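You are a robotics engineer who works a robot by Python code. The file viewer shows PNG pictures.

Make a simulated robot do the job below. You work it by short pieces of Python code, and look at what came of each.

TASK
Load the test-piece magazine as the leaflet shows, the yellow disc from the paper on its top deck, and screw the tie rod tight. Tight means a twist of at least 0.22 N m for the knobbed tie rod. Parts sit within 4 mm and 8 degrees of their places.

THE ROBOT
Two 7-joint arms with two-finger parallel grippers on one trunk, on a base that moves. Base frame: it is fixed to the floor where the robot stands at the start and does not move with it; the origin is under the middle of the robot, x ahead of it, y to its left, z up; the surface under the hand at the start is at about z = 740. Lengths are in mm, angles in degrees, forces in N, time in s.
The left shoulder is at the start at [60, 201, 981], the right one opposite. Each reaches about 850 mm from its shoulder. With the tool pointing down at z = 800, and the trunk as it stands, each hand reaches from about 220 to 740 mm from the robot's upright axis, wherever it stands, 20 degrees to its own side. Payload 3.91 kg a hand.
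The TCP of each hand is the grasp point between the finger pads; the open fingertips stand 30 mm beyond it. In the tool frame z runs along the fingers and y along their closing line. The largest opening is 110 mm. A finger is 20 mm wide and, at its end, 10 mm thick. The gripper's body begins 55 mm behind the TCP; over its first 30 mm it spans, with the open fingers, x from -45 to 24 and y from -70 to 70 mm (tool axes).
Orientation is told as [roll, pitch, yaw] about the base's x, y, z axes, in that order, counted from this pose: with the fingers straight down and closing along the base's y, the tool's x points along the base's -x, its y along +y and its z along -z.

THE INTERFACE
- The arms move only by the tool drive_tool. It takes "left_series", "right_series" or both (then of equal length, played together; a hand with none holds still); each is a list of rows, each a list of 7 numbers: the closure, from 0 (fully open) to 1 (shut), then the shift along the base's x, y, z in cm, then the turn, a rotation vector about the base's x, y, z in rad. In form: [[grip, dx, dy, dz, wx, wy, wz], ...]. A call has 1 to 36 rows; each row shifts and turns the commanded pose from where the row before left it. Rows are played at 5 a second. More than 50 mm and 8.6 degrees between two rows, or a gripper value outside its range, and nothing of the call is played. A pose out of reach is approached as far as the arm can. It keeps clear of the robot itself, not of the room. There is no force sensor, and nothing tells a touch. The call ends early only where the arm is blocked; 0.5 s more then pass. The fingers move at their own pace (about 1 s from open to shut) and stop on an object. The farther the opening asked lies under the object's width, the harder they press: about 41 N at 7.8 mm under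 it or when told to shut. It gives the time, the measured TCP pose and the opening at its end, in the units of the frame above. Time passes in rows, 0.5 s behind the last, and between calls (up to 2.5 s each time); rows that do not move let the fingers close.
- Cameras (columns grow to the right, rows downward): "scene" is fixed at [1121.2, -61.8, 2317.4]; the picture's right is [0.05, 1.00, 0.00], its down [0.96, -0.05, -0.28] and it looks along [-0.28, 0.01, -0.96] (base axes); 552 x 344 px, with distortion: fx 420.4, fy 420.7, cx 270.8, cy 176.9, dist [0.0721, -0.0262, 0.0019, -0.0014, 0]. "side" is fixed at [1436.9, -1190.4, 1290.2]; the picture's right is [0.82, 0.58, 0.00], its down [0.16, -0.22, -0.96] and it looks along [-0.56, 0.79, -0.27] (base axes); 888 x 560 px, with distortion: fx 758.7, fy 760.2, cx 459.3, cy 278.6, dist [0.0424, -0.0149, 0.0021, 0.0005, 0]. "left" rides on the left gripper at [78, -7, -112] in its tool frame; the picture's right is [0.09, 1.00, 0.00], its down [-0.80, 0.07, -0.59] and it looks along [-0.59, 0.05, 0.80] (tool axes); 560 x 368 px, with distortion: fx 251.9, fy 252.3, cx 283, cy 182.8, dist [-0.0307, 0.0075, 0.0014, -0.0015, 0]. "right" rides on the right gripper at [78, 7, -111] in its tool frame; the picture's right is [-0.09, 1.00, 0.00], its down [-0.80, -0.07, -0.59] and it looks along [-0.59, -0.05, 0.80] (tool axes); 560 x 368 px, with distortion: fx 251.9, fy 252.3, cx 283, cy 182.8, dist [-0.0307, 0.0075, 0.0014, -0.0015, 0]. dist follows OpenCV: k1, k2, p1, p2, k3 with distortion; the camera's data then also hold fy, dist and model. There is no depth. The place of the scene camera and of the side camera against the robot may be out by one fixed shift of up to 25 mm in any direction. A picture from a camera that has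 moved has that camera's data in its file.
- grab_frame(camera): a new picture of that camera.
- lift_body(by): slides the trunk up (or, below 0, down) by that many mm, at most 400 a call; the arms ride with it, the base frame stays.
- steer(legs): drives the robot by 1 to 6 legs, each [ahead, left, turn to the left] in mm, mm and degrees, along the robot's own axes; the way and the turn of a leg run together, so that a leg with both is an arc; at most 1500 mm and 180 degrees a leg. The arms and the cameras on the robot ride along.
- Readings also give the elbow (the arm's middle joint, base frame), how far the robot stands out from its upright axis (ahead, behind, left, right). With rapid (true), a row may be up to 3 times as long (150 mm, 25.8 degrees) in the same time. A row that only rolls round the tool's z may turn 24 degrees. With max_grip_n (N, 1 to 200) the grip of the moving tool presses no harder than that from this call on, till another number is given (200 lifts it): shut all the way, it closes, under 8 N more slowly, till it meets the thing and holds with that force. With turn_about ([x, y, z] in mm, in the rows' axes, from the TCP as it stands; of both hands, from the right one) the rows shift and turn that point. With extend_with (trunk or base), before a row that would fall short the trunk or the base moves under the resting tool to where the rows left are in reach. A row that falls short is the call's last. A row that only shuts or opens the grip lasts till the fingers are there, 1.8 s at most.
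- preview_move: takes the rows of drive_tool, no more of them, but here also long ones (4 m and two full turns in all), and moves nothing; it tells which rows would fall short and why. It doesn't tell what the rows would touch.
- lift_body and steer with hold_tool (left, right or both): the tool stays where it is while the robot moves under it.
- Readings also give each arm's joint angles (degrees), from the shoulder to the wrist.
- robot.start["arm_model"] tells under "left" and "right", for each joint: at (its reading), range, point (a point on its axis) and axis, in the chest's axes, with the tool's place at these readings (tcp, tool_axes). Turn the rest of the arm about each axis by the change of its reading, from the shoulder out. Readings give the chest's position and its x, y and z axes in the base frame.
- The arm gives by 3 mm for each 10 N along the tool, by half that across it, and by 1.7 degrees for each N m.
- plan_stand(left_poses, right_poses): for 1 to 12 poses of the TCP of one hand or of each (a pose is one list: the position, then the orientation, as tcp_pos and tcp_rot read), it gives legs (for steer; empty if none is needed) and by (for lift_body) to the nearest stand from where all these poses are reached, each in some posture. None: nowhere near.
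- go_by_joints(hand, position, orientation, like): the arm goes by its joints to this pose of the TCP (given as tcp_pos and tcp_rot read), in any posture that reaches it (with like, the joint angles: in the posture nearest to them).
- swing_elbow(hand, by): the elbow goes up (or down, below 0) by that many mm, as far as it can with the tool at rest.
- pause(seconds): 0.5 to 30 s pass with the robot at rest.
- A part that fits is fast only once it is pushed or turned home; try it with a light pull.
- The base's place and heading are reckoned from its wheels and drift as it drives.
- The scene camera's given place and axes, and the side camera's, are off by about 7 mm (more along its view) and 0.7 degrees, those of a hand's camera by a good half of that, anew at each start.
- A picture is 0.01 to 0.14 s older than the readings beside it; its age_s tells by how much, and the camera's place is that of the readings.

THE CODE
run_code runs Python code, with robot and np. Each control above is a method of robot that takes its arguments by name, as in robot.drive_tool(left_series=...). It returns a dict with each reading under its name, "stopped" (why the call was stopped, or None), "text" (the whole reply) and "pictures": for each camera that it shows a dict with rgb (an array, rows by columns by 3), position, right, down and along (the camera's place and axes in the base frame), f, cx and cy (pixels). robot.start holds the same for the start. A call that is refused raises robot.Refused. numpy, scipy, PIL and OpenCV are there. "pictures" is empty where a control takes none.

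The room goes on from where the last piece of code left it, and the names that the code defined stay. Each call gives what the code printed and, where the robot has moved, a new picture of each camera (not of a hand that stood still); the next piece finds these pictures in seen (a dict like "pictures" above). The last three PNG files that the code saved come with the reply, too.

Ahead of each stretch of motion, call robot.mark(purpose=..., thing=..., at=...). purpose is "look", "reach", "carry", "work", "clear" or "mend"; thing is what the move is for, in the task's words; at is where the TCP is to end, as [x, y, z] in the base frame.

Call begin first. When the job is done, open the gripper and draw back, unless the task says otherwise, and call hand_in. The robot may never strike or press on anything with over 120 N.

Request:
begin()

```text
The code runs in /workdir/runs/start0.
time: 0.0
left_tcp_pos: [442.4, 47.7, 1015.5]
left_tcp_rot: [0.0, 0.0, 0.2]
left_finger_gap: 109.8
left_joint angles: [-36.7, 28.1, -8.6, 85.8, -13.9, 76.6, 33.2]
left_elbow: [187.3, 213.8, 1297.0]
right_tcp_pos: [344.9, -283.8, 1024.8]
right_tcp_rot: [0.0, 0.0, 0.1]
right_finger_gap: 110.0
right_joint angles: [-0.1, -3.4, 1.7, 107.3, -20.4, 77.6, 6.5]
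right_elbow: [42.4, -319.4, 1297.4]
trunk travel left (down, up): [-425.0, 165.0]
robot x, y, heading: [0.9, 0.9, -0.0]
stands out: [495.0, 287.0, 298.0, 381.0]
chest position: [1.8, -0.1, 981.5]
chest axes: [[1.0, 0.0, -0.0014], [0.0, 1.0, 0.0006], [0.0014, -0.0006, 1.0]]
at 0 s; pictures: scene, right, left, side
```

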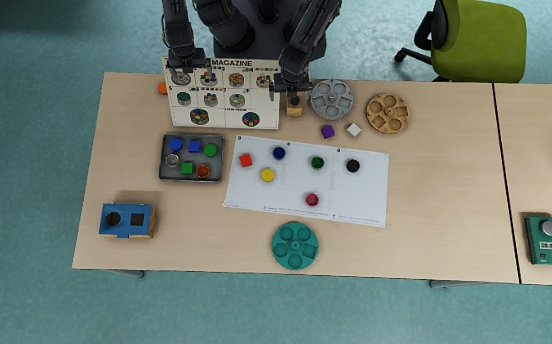

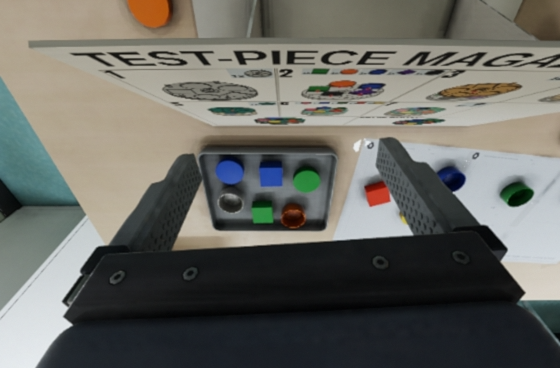

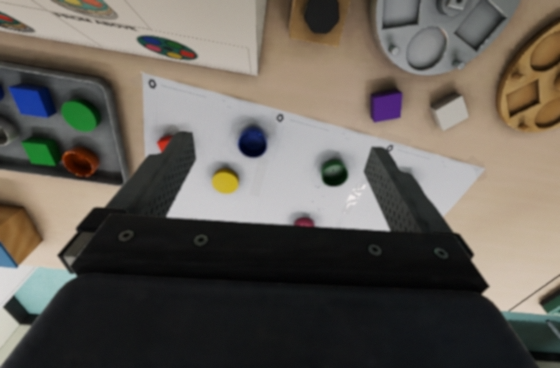

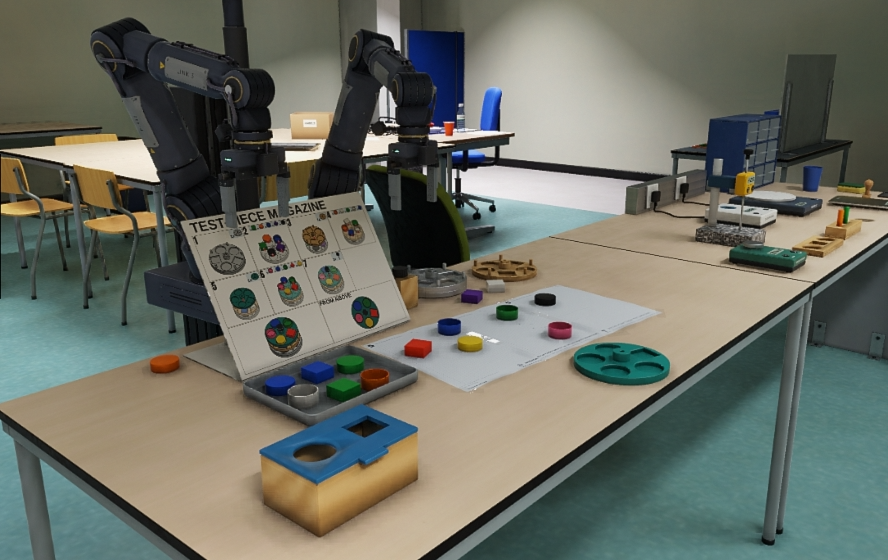

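```python
import cv2, os
from PIL import Image
print(os.getcwd(), os.listdir('.'))
print(robot.start.keys())
P=robot.start['pictures']
for k,v in P.items(): print(k,{a:(b if a!='rgb' else b.shape) for a,b in v.items()})
print(robot.start['arm_model'])
def crop(img,x0,y0,x1,y1,s,name):
    c=cv2.resize(img[y0:y1,x0:x1],None,fx=s,fy=s,interpolation=cv2.INTER_CUBIC)
    Image.fromarray(c).save(name); return c
crop(P['side']['rgb'],170,180,430,390,5,'a.png')
crop(P['scene']['rgb'],140,45,420,280,5,'b.png')
crop(P['right']['rgb'],0,0,560,250,3,'c.png')
```

```text
/workdir/runs/start0 ['now.json', '.link', '.new', '.mark', '.shown', 'printed.txt', 'pics']
dict_keys(['stopped', 'text', 'time', 'left_tcp_pos', 'left_tcp_rot', 'left_finger_gap', 'left_joint angles', 'left_elbow', 'right_tcp_pos', 'right_tcp_rot', 'right_finger_gap', 'right_joint angles', 'right_elbow', 'trunk travel left (down, up)', 'robot x, y, heading', 'stands out', 'chest position', 'chest axes', 'pictures', 'arm_model'])
scene {'position': array([1121.2,  -61.8, 2317.4]), 'right': array([0.049 , 0.9988, 0.    ]), 'down': array([ 0.9595, -0.0471, -0.2779]), 'along': array([-0.2776,  0.0136, -0.9606]), 'f': 420.4, 'cx': 270.8, 'cy': 176.9, 'fy': 420.7, 'dist': array([ 0.0721, -0.0262,  0.0019, -0.0014,  0.    ]), 'model': 'radial', 'age_s': 0.109, 'rgb': (344, 552, 3)}
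right {'position': array([ 266.4, -276.8, 1137.4]), 'right': array([8.88e-02, 9.96e-01, 5.00e-04]), 'down': array([ 0.8016, -0.0717,  0.5935]), 'along': array([ 0.5913, -0.0523, -0.8048]), 'f': 251.9, 'cx': 283.0, 'cy': 182.8, 'fy': 252.3, 'dist': array([-0.0307,  0.0075,  0.0014, -0.0015,  0.    ]), 'model': 'radial', 'age_s': 0.029, 'rgb': (368, 560, 3)}
left {'position': array([ 363.7,   40.9, 1129.3]), 'right': array([-8.690e-02,  9.962e-01,  3.000e-04]), 'down': array([0.8015, 0.0697, 0.5938]), 'along': array([ 0.5916,  0.0519, -0.8046]), 'f': 251.9, 'cx': 283.0, 'cy': 182.8, 'fy': 252.3, 'dist': array([-0.0307,  0.0075,  0.0014, -0.0015,  0.    ]), 'model': 'radial', 'age_s': 0.036, 'rgb': (368, 560, 3)}
side {'position': array([ 1436.9, -1190.4,  1290.2]), 'right': array([0.8171, 0.5765, 0.    ]), 'down': array([ 0.1561, -0.2213, -0.9626]), 'along': array([-0.555 ,  0.7866, -0.2708]), 'f': 758.7, 'cx': 459.3, 'cy': 278.6, 'fy': 760.2, 'dist': array([ 0.0424, -0.0149,  0.0021,  0.0005,  0.    ]), 'model': 'radial', 'age_s': 0.119, 'rgb': (560, 888, 3)}
{'left': {'at': [-36.69, 28.06, -8.6, 85.84, -13.86, 76.6, 33.19], 'range': [[-129.0, 129.0], [-84.0, 118.0], [-147.0, 147.0], [2.0, 152.0], [-164.0, 164.0], [-115.0, 115.0], [-172.0, 172.0]], 'point': [[58.9, 146.7, -151.0], [58.7, 202.0, 0.2], [96.8, 205.9, 94.1], [185.7, 215.2, 313.1], [267.0, 162.0, 290.2], [439.9, 49.0, 241.4], [440.0, 49.0, 171.4]], 'axis': [[-0.0013, 0.3434, 0.9392], [0.5979, 0.7531, -0.2746], [-0.3759, -0.0391, -0.9259], [0.4854, 0.8428, -0.2327], [-0.8146, 0.5326, 0.2299], [0.5473, 0.8369, 0.0005], [-0.0019, 0.0006, 1.0]], 'slides': [False, False, False, False, False, False, False], 'tcp': [440.3, 48.9, 36.4], 'tool_axes': [[-1.0, 0.0, -0.0019], [0.0, 1.0, -0.0006], [0.0019, -0.0006, -1.0]]},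 'right': {'at': [-0.1, -3.39, 1.71, 107.27, -20.44, 77.56, 6.5], 'range': [[-129.0, 129.0], [-84.0, 118.0], [-147.0, 147.0], [2.0, 152.0], [-164.0, 164.0], [-115.0, 115.0], [-172.0, 172.0]], 'point': [[58.9, -145.7, -150.8], [58.7, -200.8, 0.4], [52.5, -235.5, 95.5], [38.2, -316.4, 317.4], [135.1, -305.4, 296.1], [341.1, -281.9, 250.7], [341.2, -282.0, 180.7]], 'axis': [[0.0013, 0.3424, -0.9396], [-0.0023, 0.9396, 0.3424], [-0.0604, -0.3419, 0.9378], [-0.032, 0.9397, 0.3405], [0.9706, 0.1105, -0.2138], [-0.1133, 0.9936, -0.0007], [0.0017, -0.0005, -1.0]], 'slides': [False, False, False, False, False, False, False], 'tcp': [341.4, -282.0, 45.7], 'tool_axes': [[-1.0, -0.0001, -0.0017], [-0.0001, 1.0, -0.0005], [0.0017, -0.0005, -1.0]]}}
at 0 s; pictures: a.png, b.png, c.png
```

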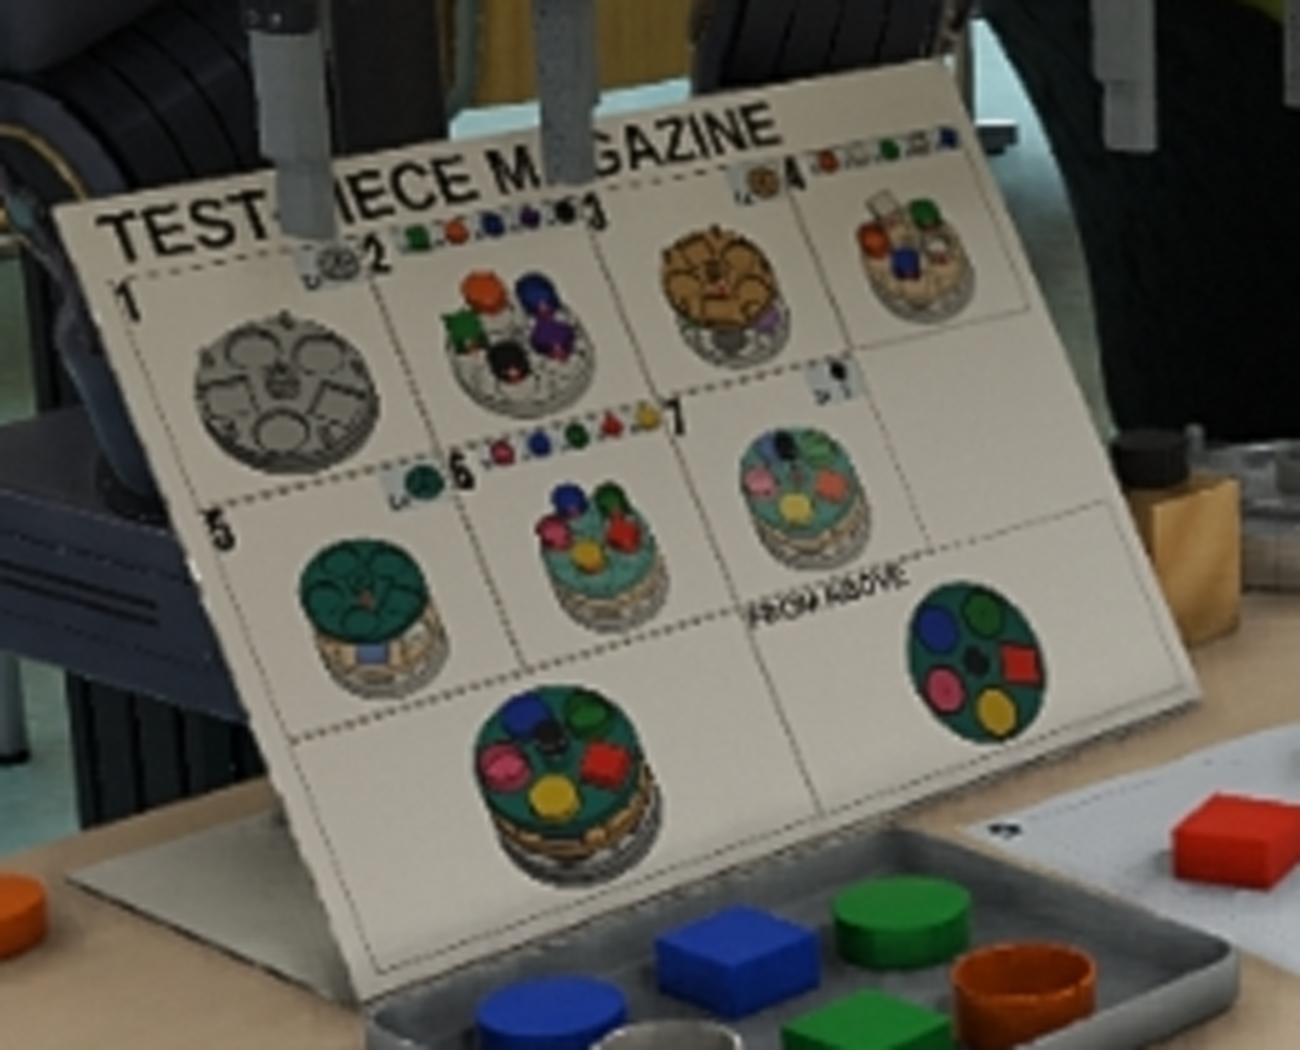

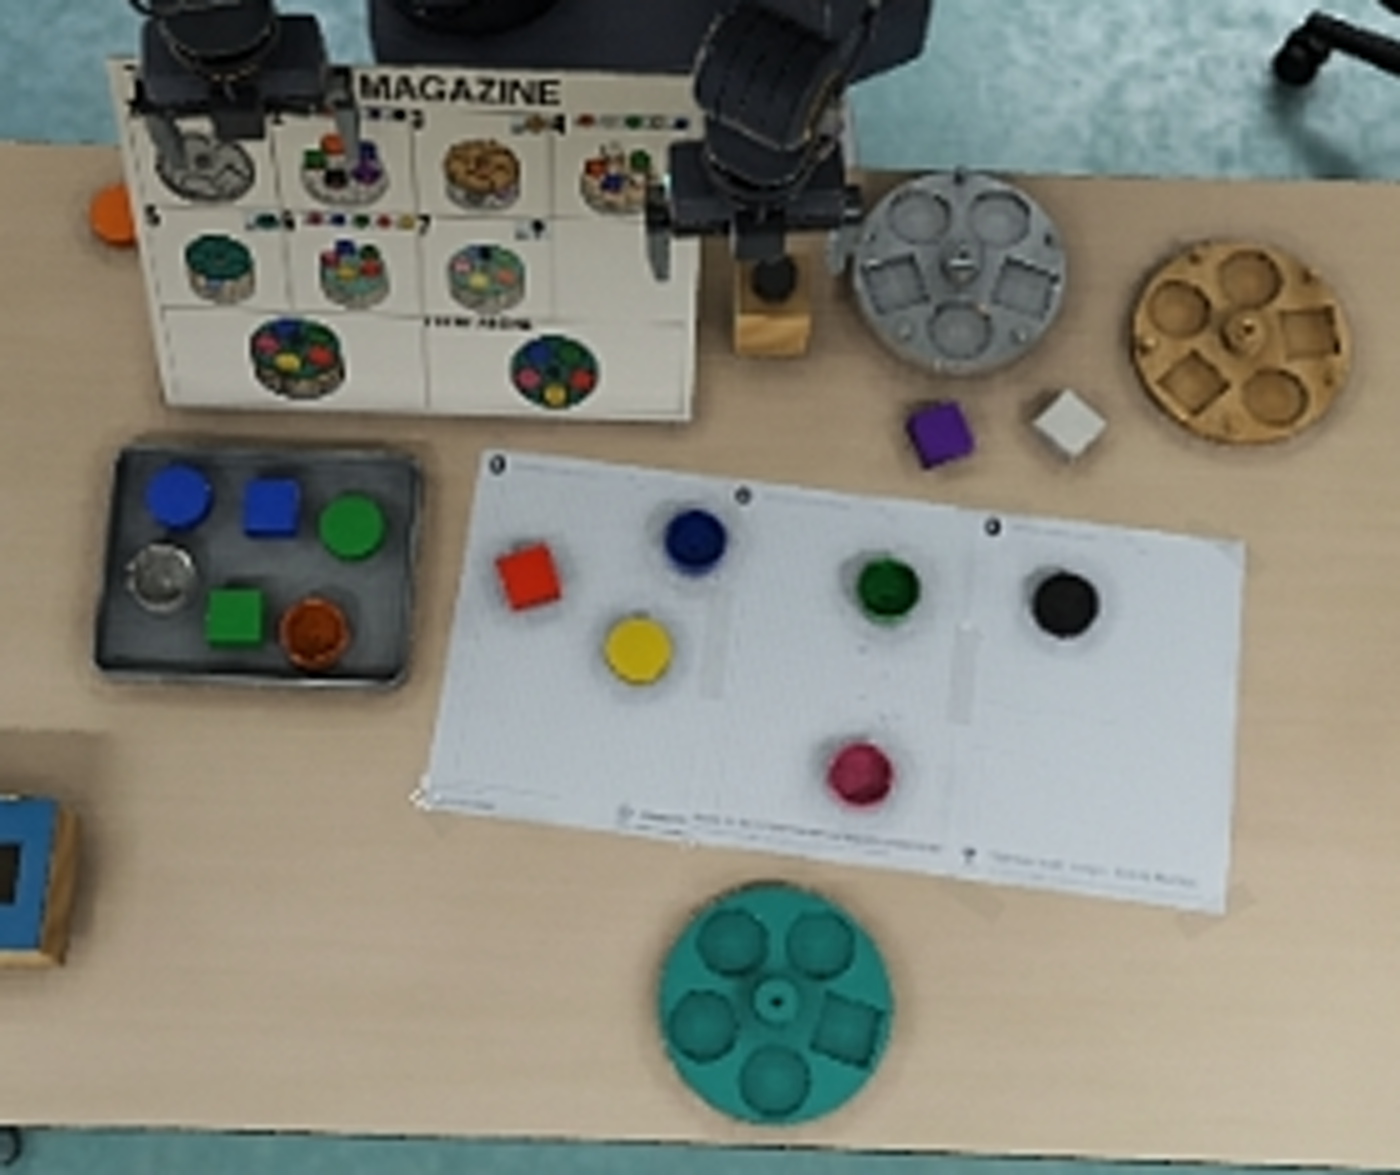

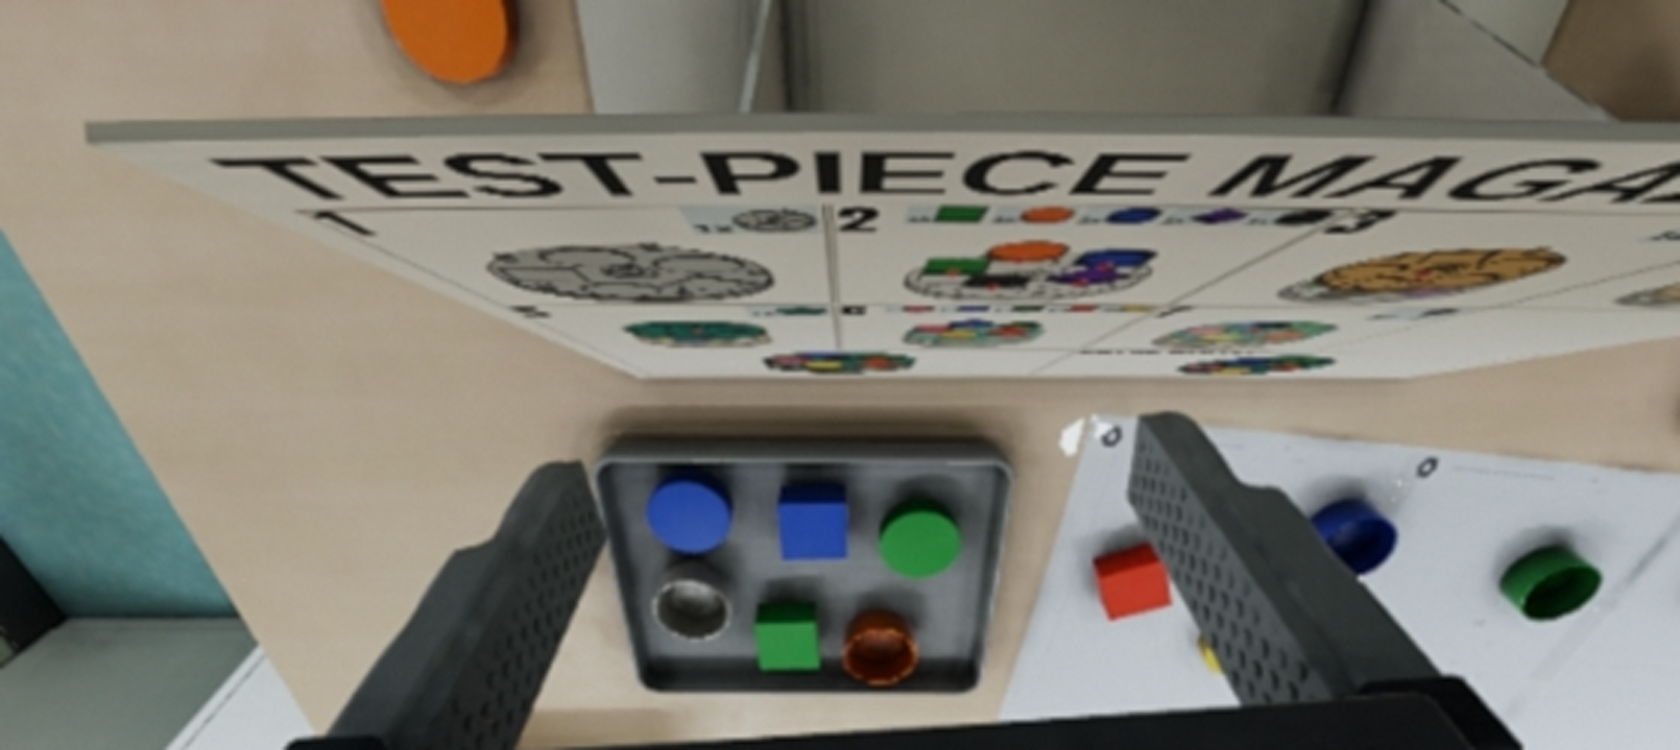

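```python
from scipy.spatial.transform import Rotation as Rot
def K(c): return np.array([[c['f'],0,c['cx']],[0,c['fy'],c['cy']],[0,0,1.]])
def Rc(c): return np.array([c['right'],c['down'],c['along']])
def ray(c,uv):
    uv=np.array(uv,float).reshape(-1,1,2)
    n=cv2.undistortPoints(uv,K(c),np.array(c['dist'],float)).reshape(-1,2)
    d=np.c_[n,np.ones(len(n))]@Rc(c)
    return d/np.linalg.norm(d,axis=1)[:,None]
def onz(c,uv,z):
    d=ray(c,uv); p=np.array(c['position'])
    r=p+d*((z-p[2])/d[:,2])[:,None]
    return r[0] if len(r)==1 else r
def proj(c,X):
    X=np.array(X,float).reshape(-1,3)
    q=(X-c['position'])@Rc(c).T
    x=q[:,0]/q[:,2]; y=q[:,1]/q[:,2]
    k1,k2,p1,p2,k3=c['dist']; r2=x*x+y*y
    rad=1+k1*r2+k2*r2*r2+k3*r2**3
    xd=x*rad+2*p1*x*y+p2*(r2+2*x*x); yd=y*rad+p1*(r2+2*y*y)+2*p2*x*y
    return np.c_[c['f']*xd+c['cx'],c['fy']*yd+c['cy']]
def tri(obs):
    A=np.zeros((3,3));b=np.zeros(3)
    for c,uv in obs:
        d=ray(c,uv)[0];M=np.eye(3)-np.outer(d,d);A+=M;b+=M@c['position']
    X=np.linalg.solve(A,b)
    return X,[np.round(proj(c,X)[0]-uv,1) for c,uv in obs]
def grab(cam,n=1):
    acc=[];
    for i in range(n):
        r=robot.grab_frame(camera=cam); c=dict(r['pictures'][cam]); acc.append(c['rgb'].astype(np.float32))
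    c['rgb']=np.clip(np.mean(acc,0)+.5,0,255).astype(np.uint8); c['all']=acc
    return c
S0={k:grab(k,8) for k in ['scene','side','left','right']}
for k in S0: print(k, np.std(np.array(S0[k]['all']),0).mean())
print(robot.grab_frame(camera='scene')['text'])
img=S0['side']['rgb']
src=np.float32([[170+55/5,180+207/5],[170+940/5,180+60/5],[170+1200/5,180+700/5],[170+362/5,180+1000/5]])-0.4
W,H=1800,1200
Hm=cv2.getPerspectiveTransform(src,np.float32([[0,0],[W,0],[W,H],[0,H]]))
Image.fromarray(cv2.warpPerspective(img,Hm,(W,H),flags=cv2.INTER_LANCZOS4)).save('a.png')
crop(S0['side']['rgb'],370,240,690,400,5,'b.png')
crop(S0['left']['rgb'],200,0,560,230,4,'c.png')
```

```text
scene 0.6903386
side 0.69022524
left 6.854403
right 4.523357
taken
at 0 s; pictures: a.png, b.png, c.png
```

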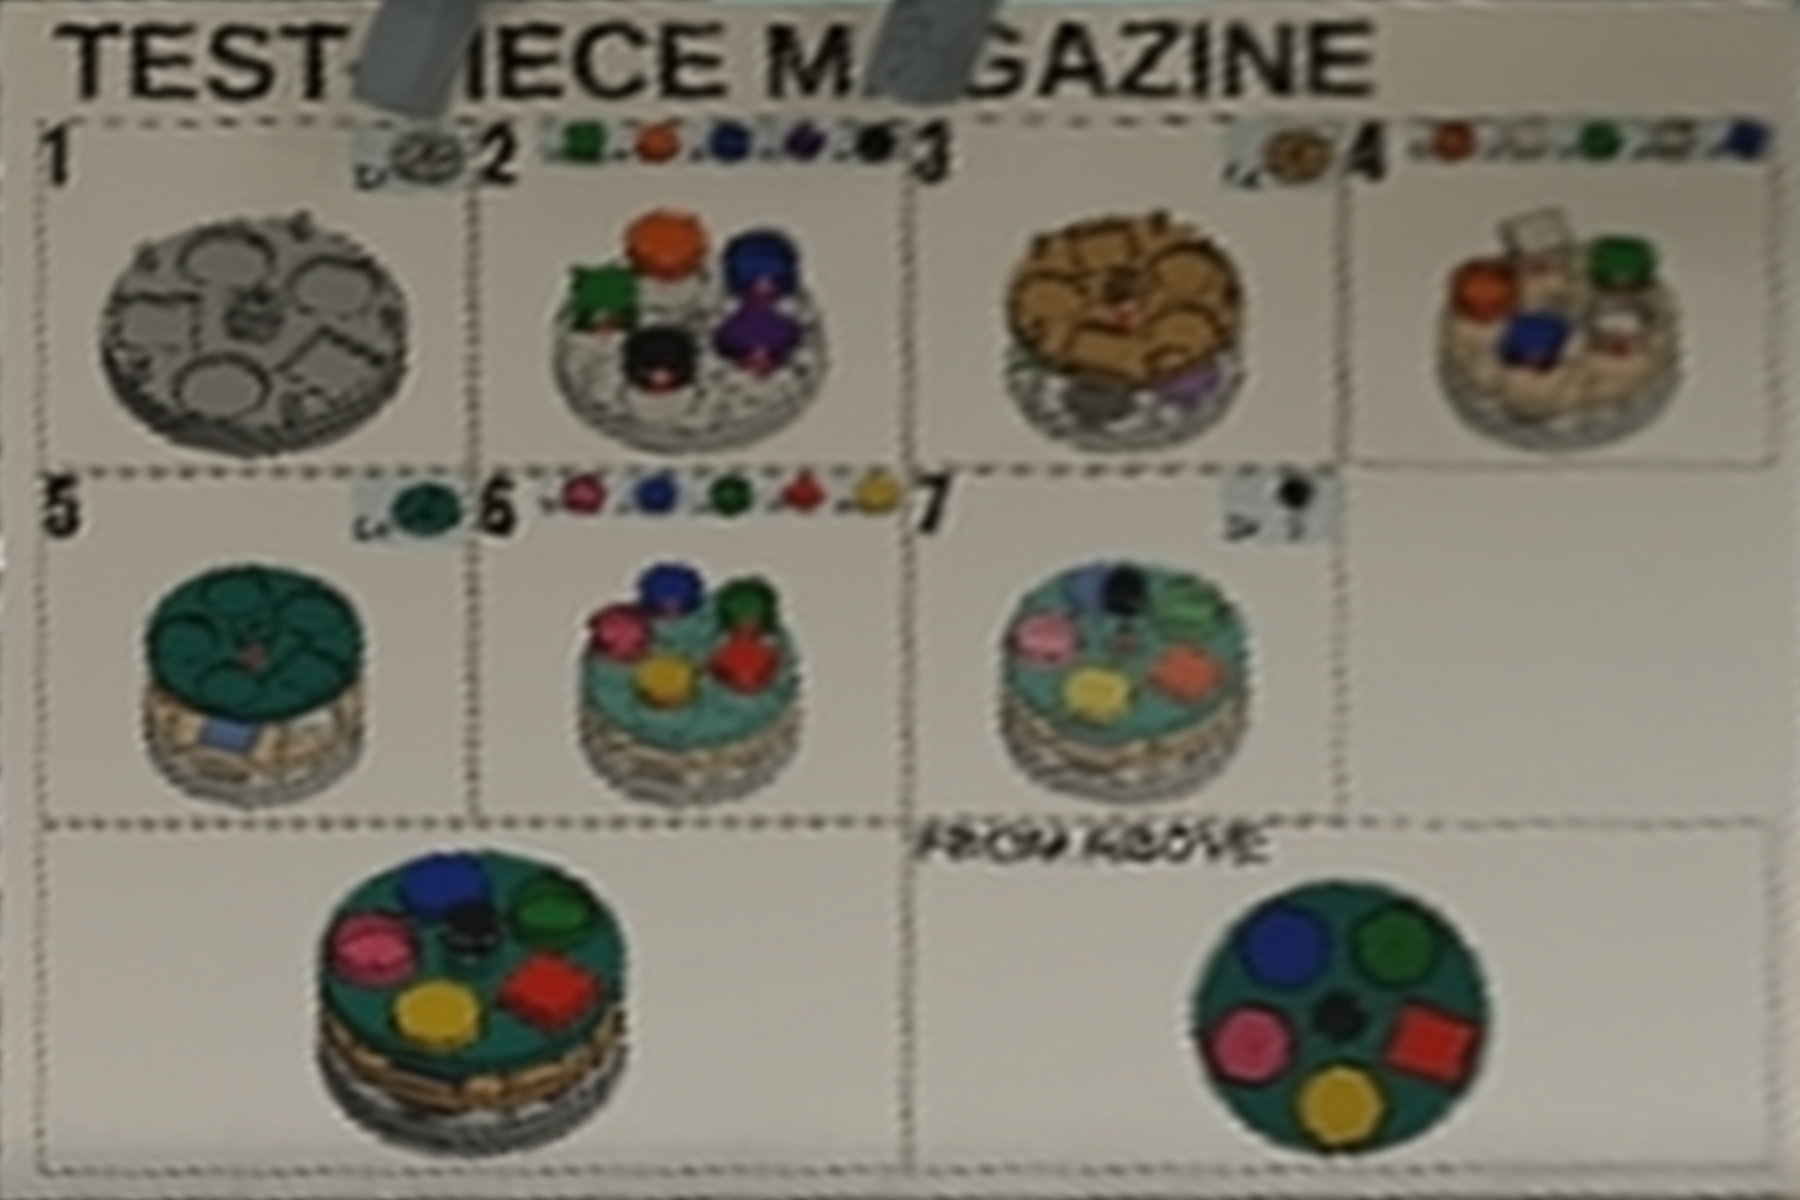

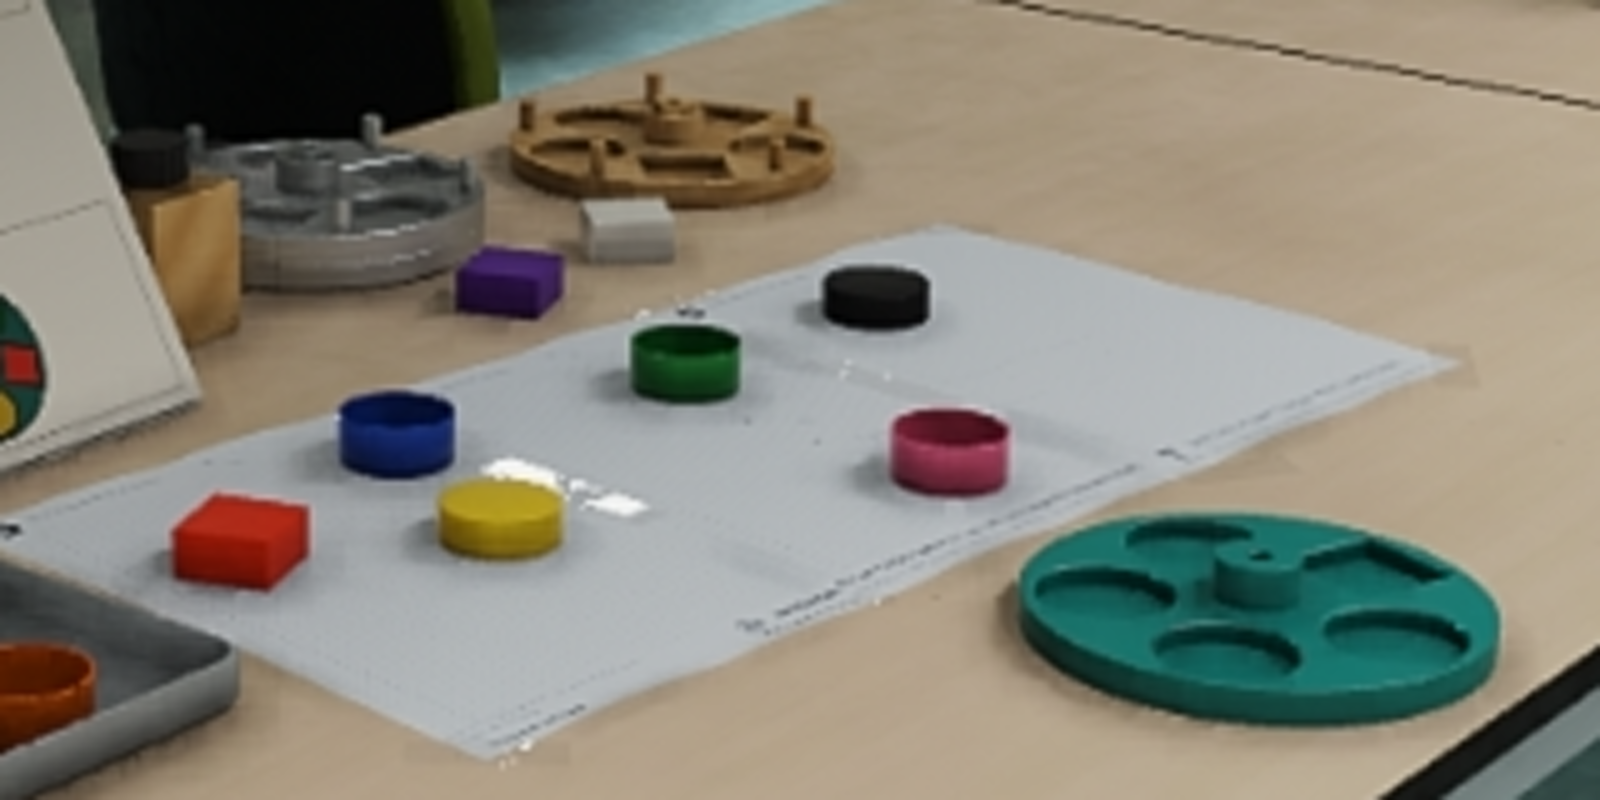

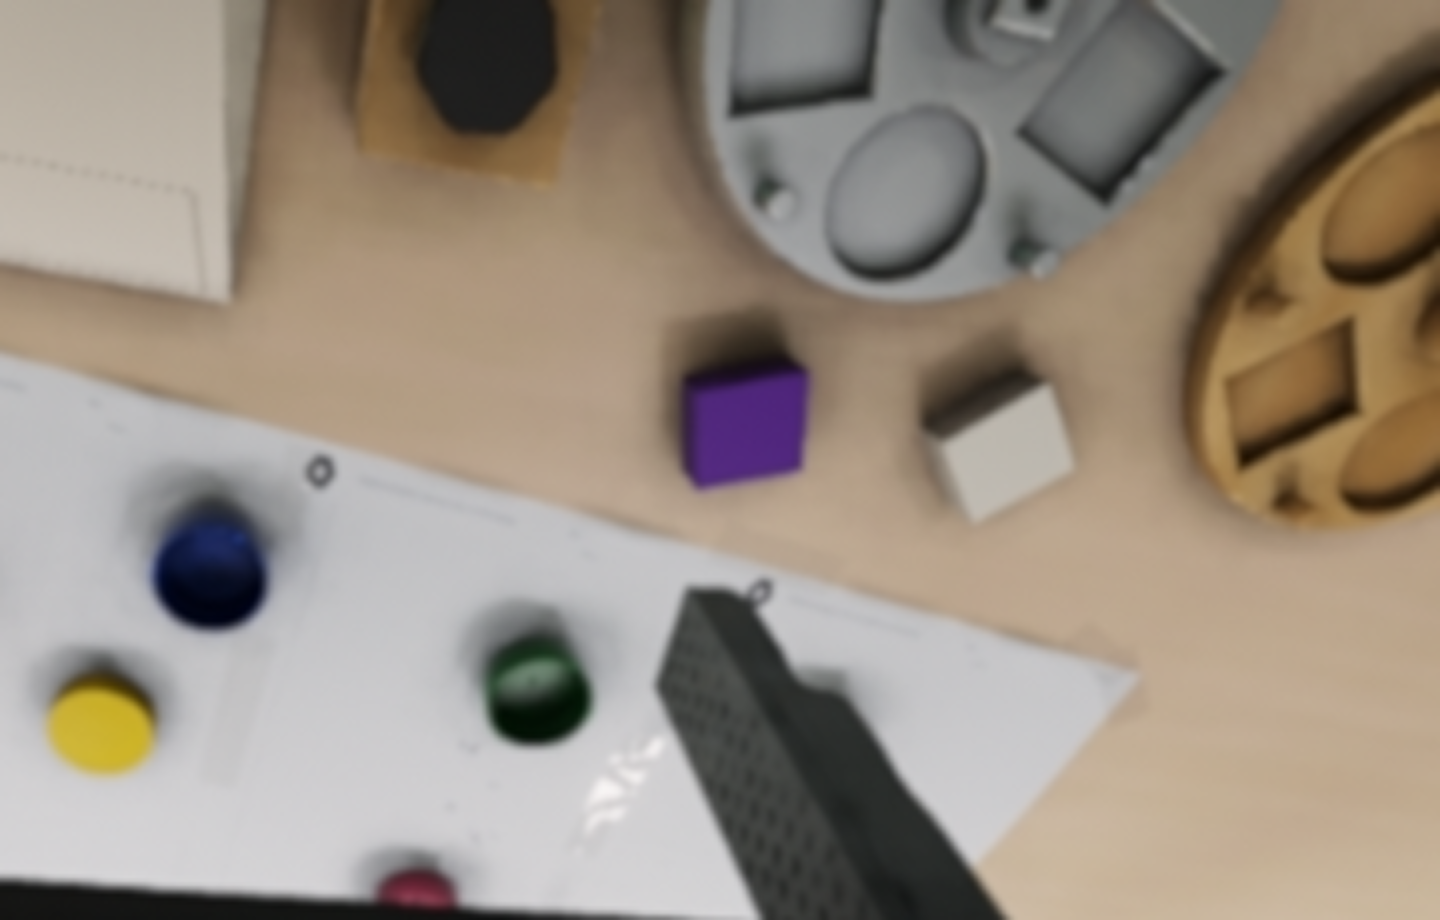

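```python
# leaflet corners in 3D
sc,sd,L0,R0=S0['scene'],S0['side'],S0['left'],S0['right']
for nm,obs in dict(
 TL=[(sd,(170+55/5-.4,180+207/5-.4)),(sc,(140+108/5-.4,45+60/5-.4)),(R0,(87/3-.33,140/3-.33))],
 BL=[(sd,(170+362/5-.4,180+1000/5-.4)),(sc,(140+167/5-.4,45+405/5-.4)),(R0,(640/3-.33,378/3-.33))],
 BR=[(sd,(170+1200/5-.4,180+700/5-.4)),(sc,(140+690/5-.4,45+421/5-.4)),(R0,(1408/3-.33,377/3-.33)),(L0,(200+232/4-.4,302/4-.4))],
 yellow=[(sd,(370+500/5-.4,240+499/5-.4)),(sc,(140+638/5-.4,45+650/5-.4)),(L0,(200+101/4-.4,728/4-.4))],
 purple=[(sd,(370+510/5-.4,240+267/5-.4)),(sc,(140+940/5-.4,45+432/5-.4)),(L0,(200+750/4-.4,428/4-.4))],
 ).items():
    print(nm,tri(obs))
for c,uv in [(sc,(140+638/5-.4,45+650/5-.4)),(L0,(200+101/4-.4,728/4-.4)),(sd,(370+500/5-.4,240+499/5-.4))]: print(onz(c,uv,756))
def gam(im,g=0.6): return (255*(im/255.)**g).astype(np.uint8)
crop(gam(sd['rgb']),225,210,380,370,9,'a.png')
crop(gam(R0['rgb']),280,60,460,130,9,'b.png')
crop(gam(sc['rgb']),165,60,285,130,12,'c.png')
```

```text
TL (array([ 279.66011474, -397.74730942, 1016.00026529]), [array([0.7, 5.3]), array([ 1.4, -3.1]), array([-7.9, 21.1])])
BL (array([ 429.32277047, -410.89683623,  759.24231214]), [array([0.9, 4.3]), array([ 1.8, -2.5]), array([-3.5,  5.2])])
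BR (array([459.82000989,   7.86645149, 758.084445  ]), [array([-0.4,  3.1]), array([ 2.5, -3.1]), array([-2.7,  2.3]), array([-3.9,  4.5])])
yellow (array([651.97832174, -45.27938887, 765.37137438]), [array([-0.6,  5.7]), array([ 1.9, -2.8]), array([-2.7,  6.1])])
purple (array([486.95080746, 199.93508645, 774.416213  ]), [array([-1.4,  3.1]), array([ 1.5, -2.8]), array([-3.7,  7.5])])
[660.03902837 -53.1637843  756.        ]
[644.66482098 -41.63395502 756.        ]
[620.46355867   2.87086798 756.        ]
at 0 s; pictures: a.png, b.png, c.png
```

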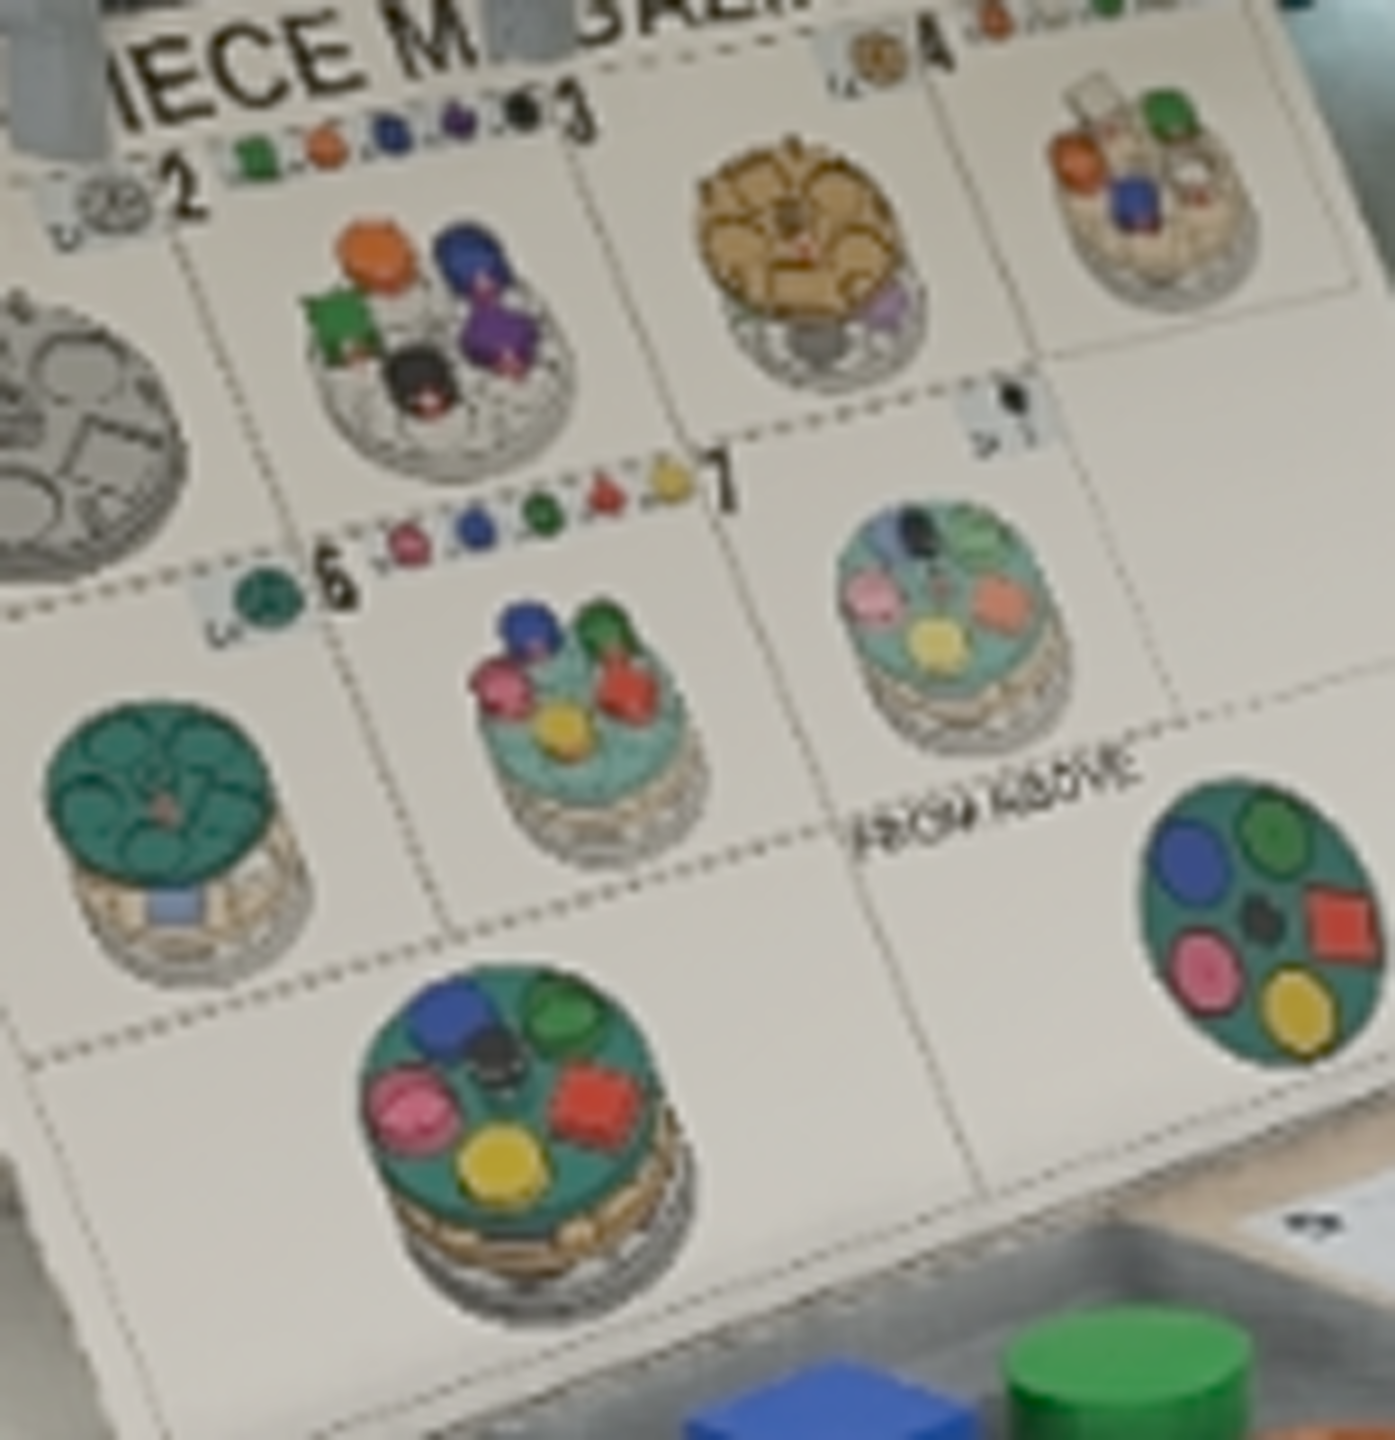

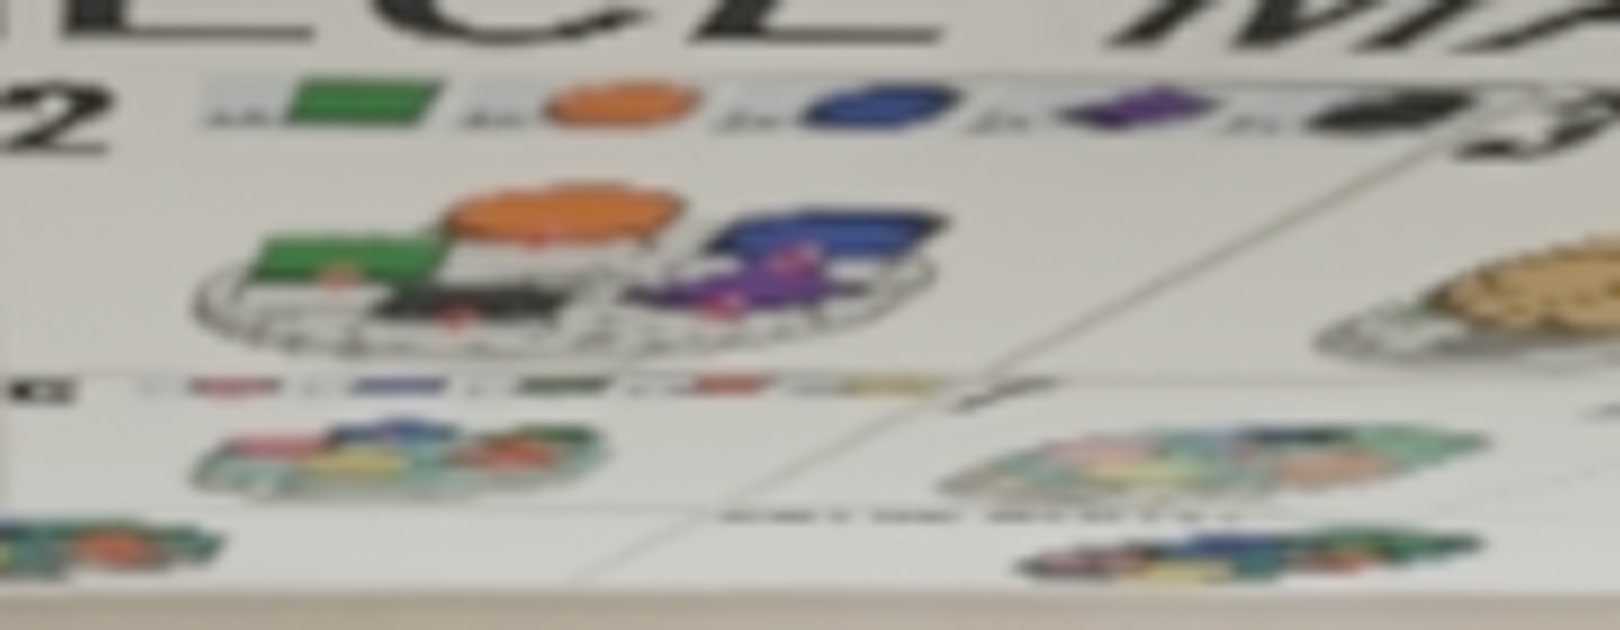

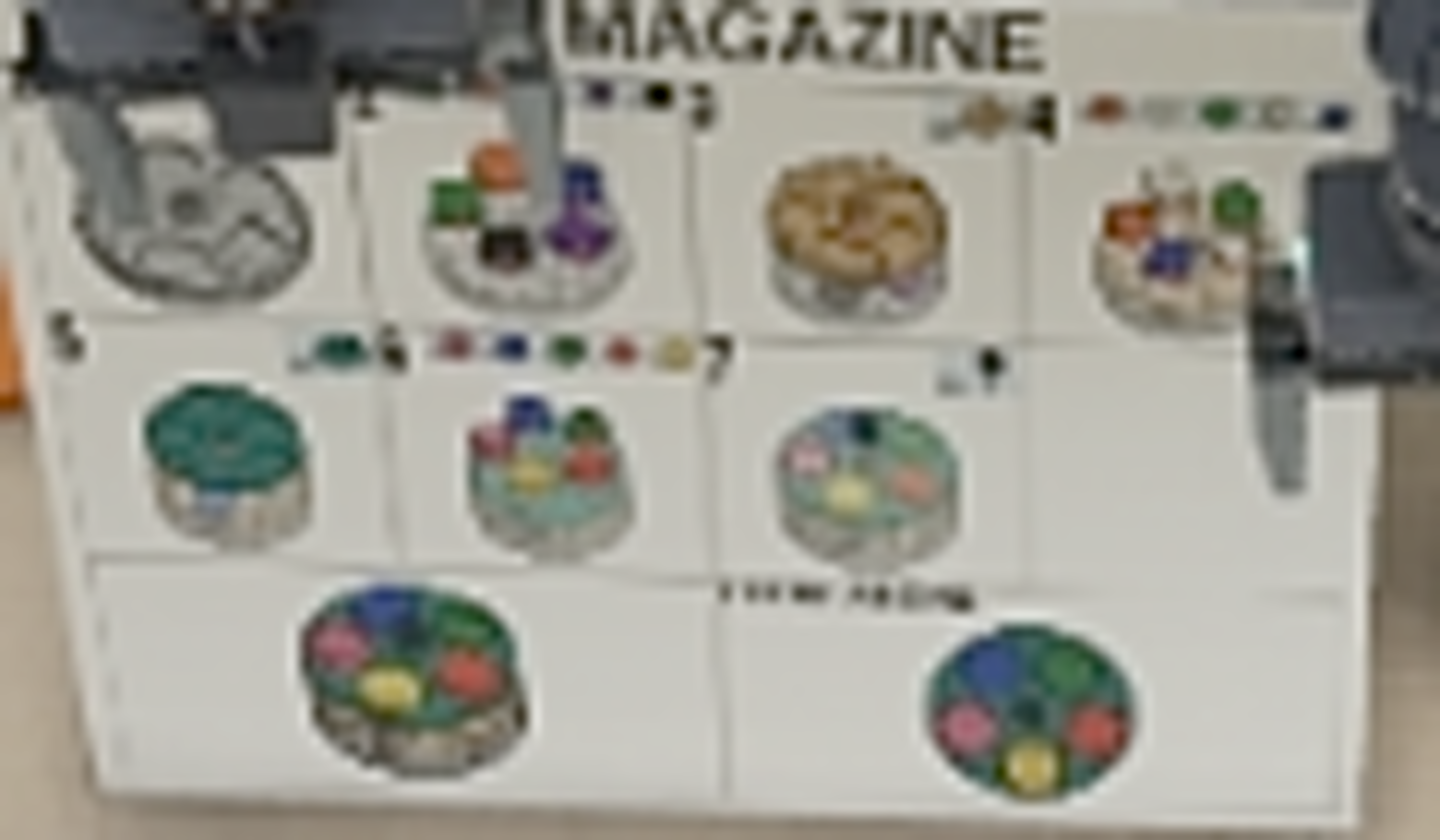

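```python
def gcrop(img,x0,y0,x1,y1,s,name,step=10,g=1.0,pts=None):
    c=cv2.resize(gam(img[y0:y1,x0:x1],g),None,fx=s,fy=s,interpolation=cv2.INTER_CUBIC).copy()
    for x in range((x0//step+1)*step,x1,step):
        X=int((x-x0+.5)*s); cv2.line(c,(X,0),(X,8),(255,255,0),1); cv2.putText(c,str(x),(X-12,20),0,.4,(255,255,0),1)
    for y in range((y0//step+1)*step,y1,step):
        Y=int((y-y0+.5)*s); cv2.line(c,(0,Y),(8,Y),(255,255,0),1); cv2.putText(c,str(y),(10,Y+4),0,.4,(255,255,0),1)
    if pts is not None:
        for p in np.array(pts).reshape(-1,2):
            cv2.circle(c,(int(round((p[0]-x0+.5)*s-.5)),int(round((p[1]-y0+.5)*s-.5))),1,(255,0,255),-1)
    if name: Image.fromarray(c).save(name)
    return c
gcrop(sc['rgb'],275,70,420,150,11,'a.png',g=.8)
gcrop(sd['rgb'],385,245,545,315,10,'b.png',g=.8)
gcrop(sd['rgb'],130,160,440,440,4,'c.png',step=20,g=.7)
for n,uv,z in [('teal',(140+776/5-.4,45+1002/5-.4),765),('orange',(163,88),756),('grey',(332,98),785),('wood',(389,111),765),('edge',(104,72),740),('edge',(490,83),740),('far',(73,267),740),('far',(519,282),740)]:
    print(n,onz(sc,uv,z))
print(onz(R0,(150,10),756))
```

```text
teal [936.01853346  35.33766837 765.        ]
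orange [ 270.59913912 -460.83411023  756.        ]
grey [362.21199626 220.66354473 785.        ]
wood [421.3446303  446.44801083 765.        ]
edge [ 178.8392253  -707.47118809  740.        ]
edge [308.41194318 878.41660338 740.        ]
far [ 967.9544714  -769.55445426  740.        ]
far [1096.92093477  826.10172389  740.        ]
[ 260.9740314  -444.74543667  756.        ]
at 0 s; pictures: a.png, b.png, c.png
```

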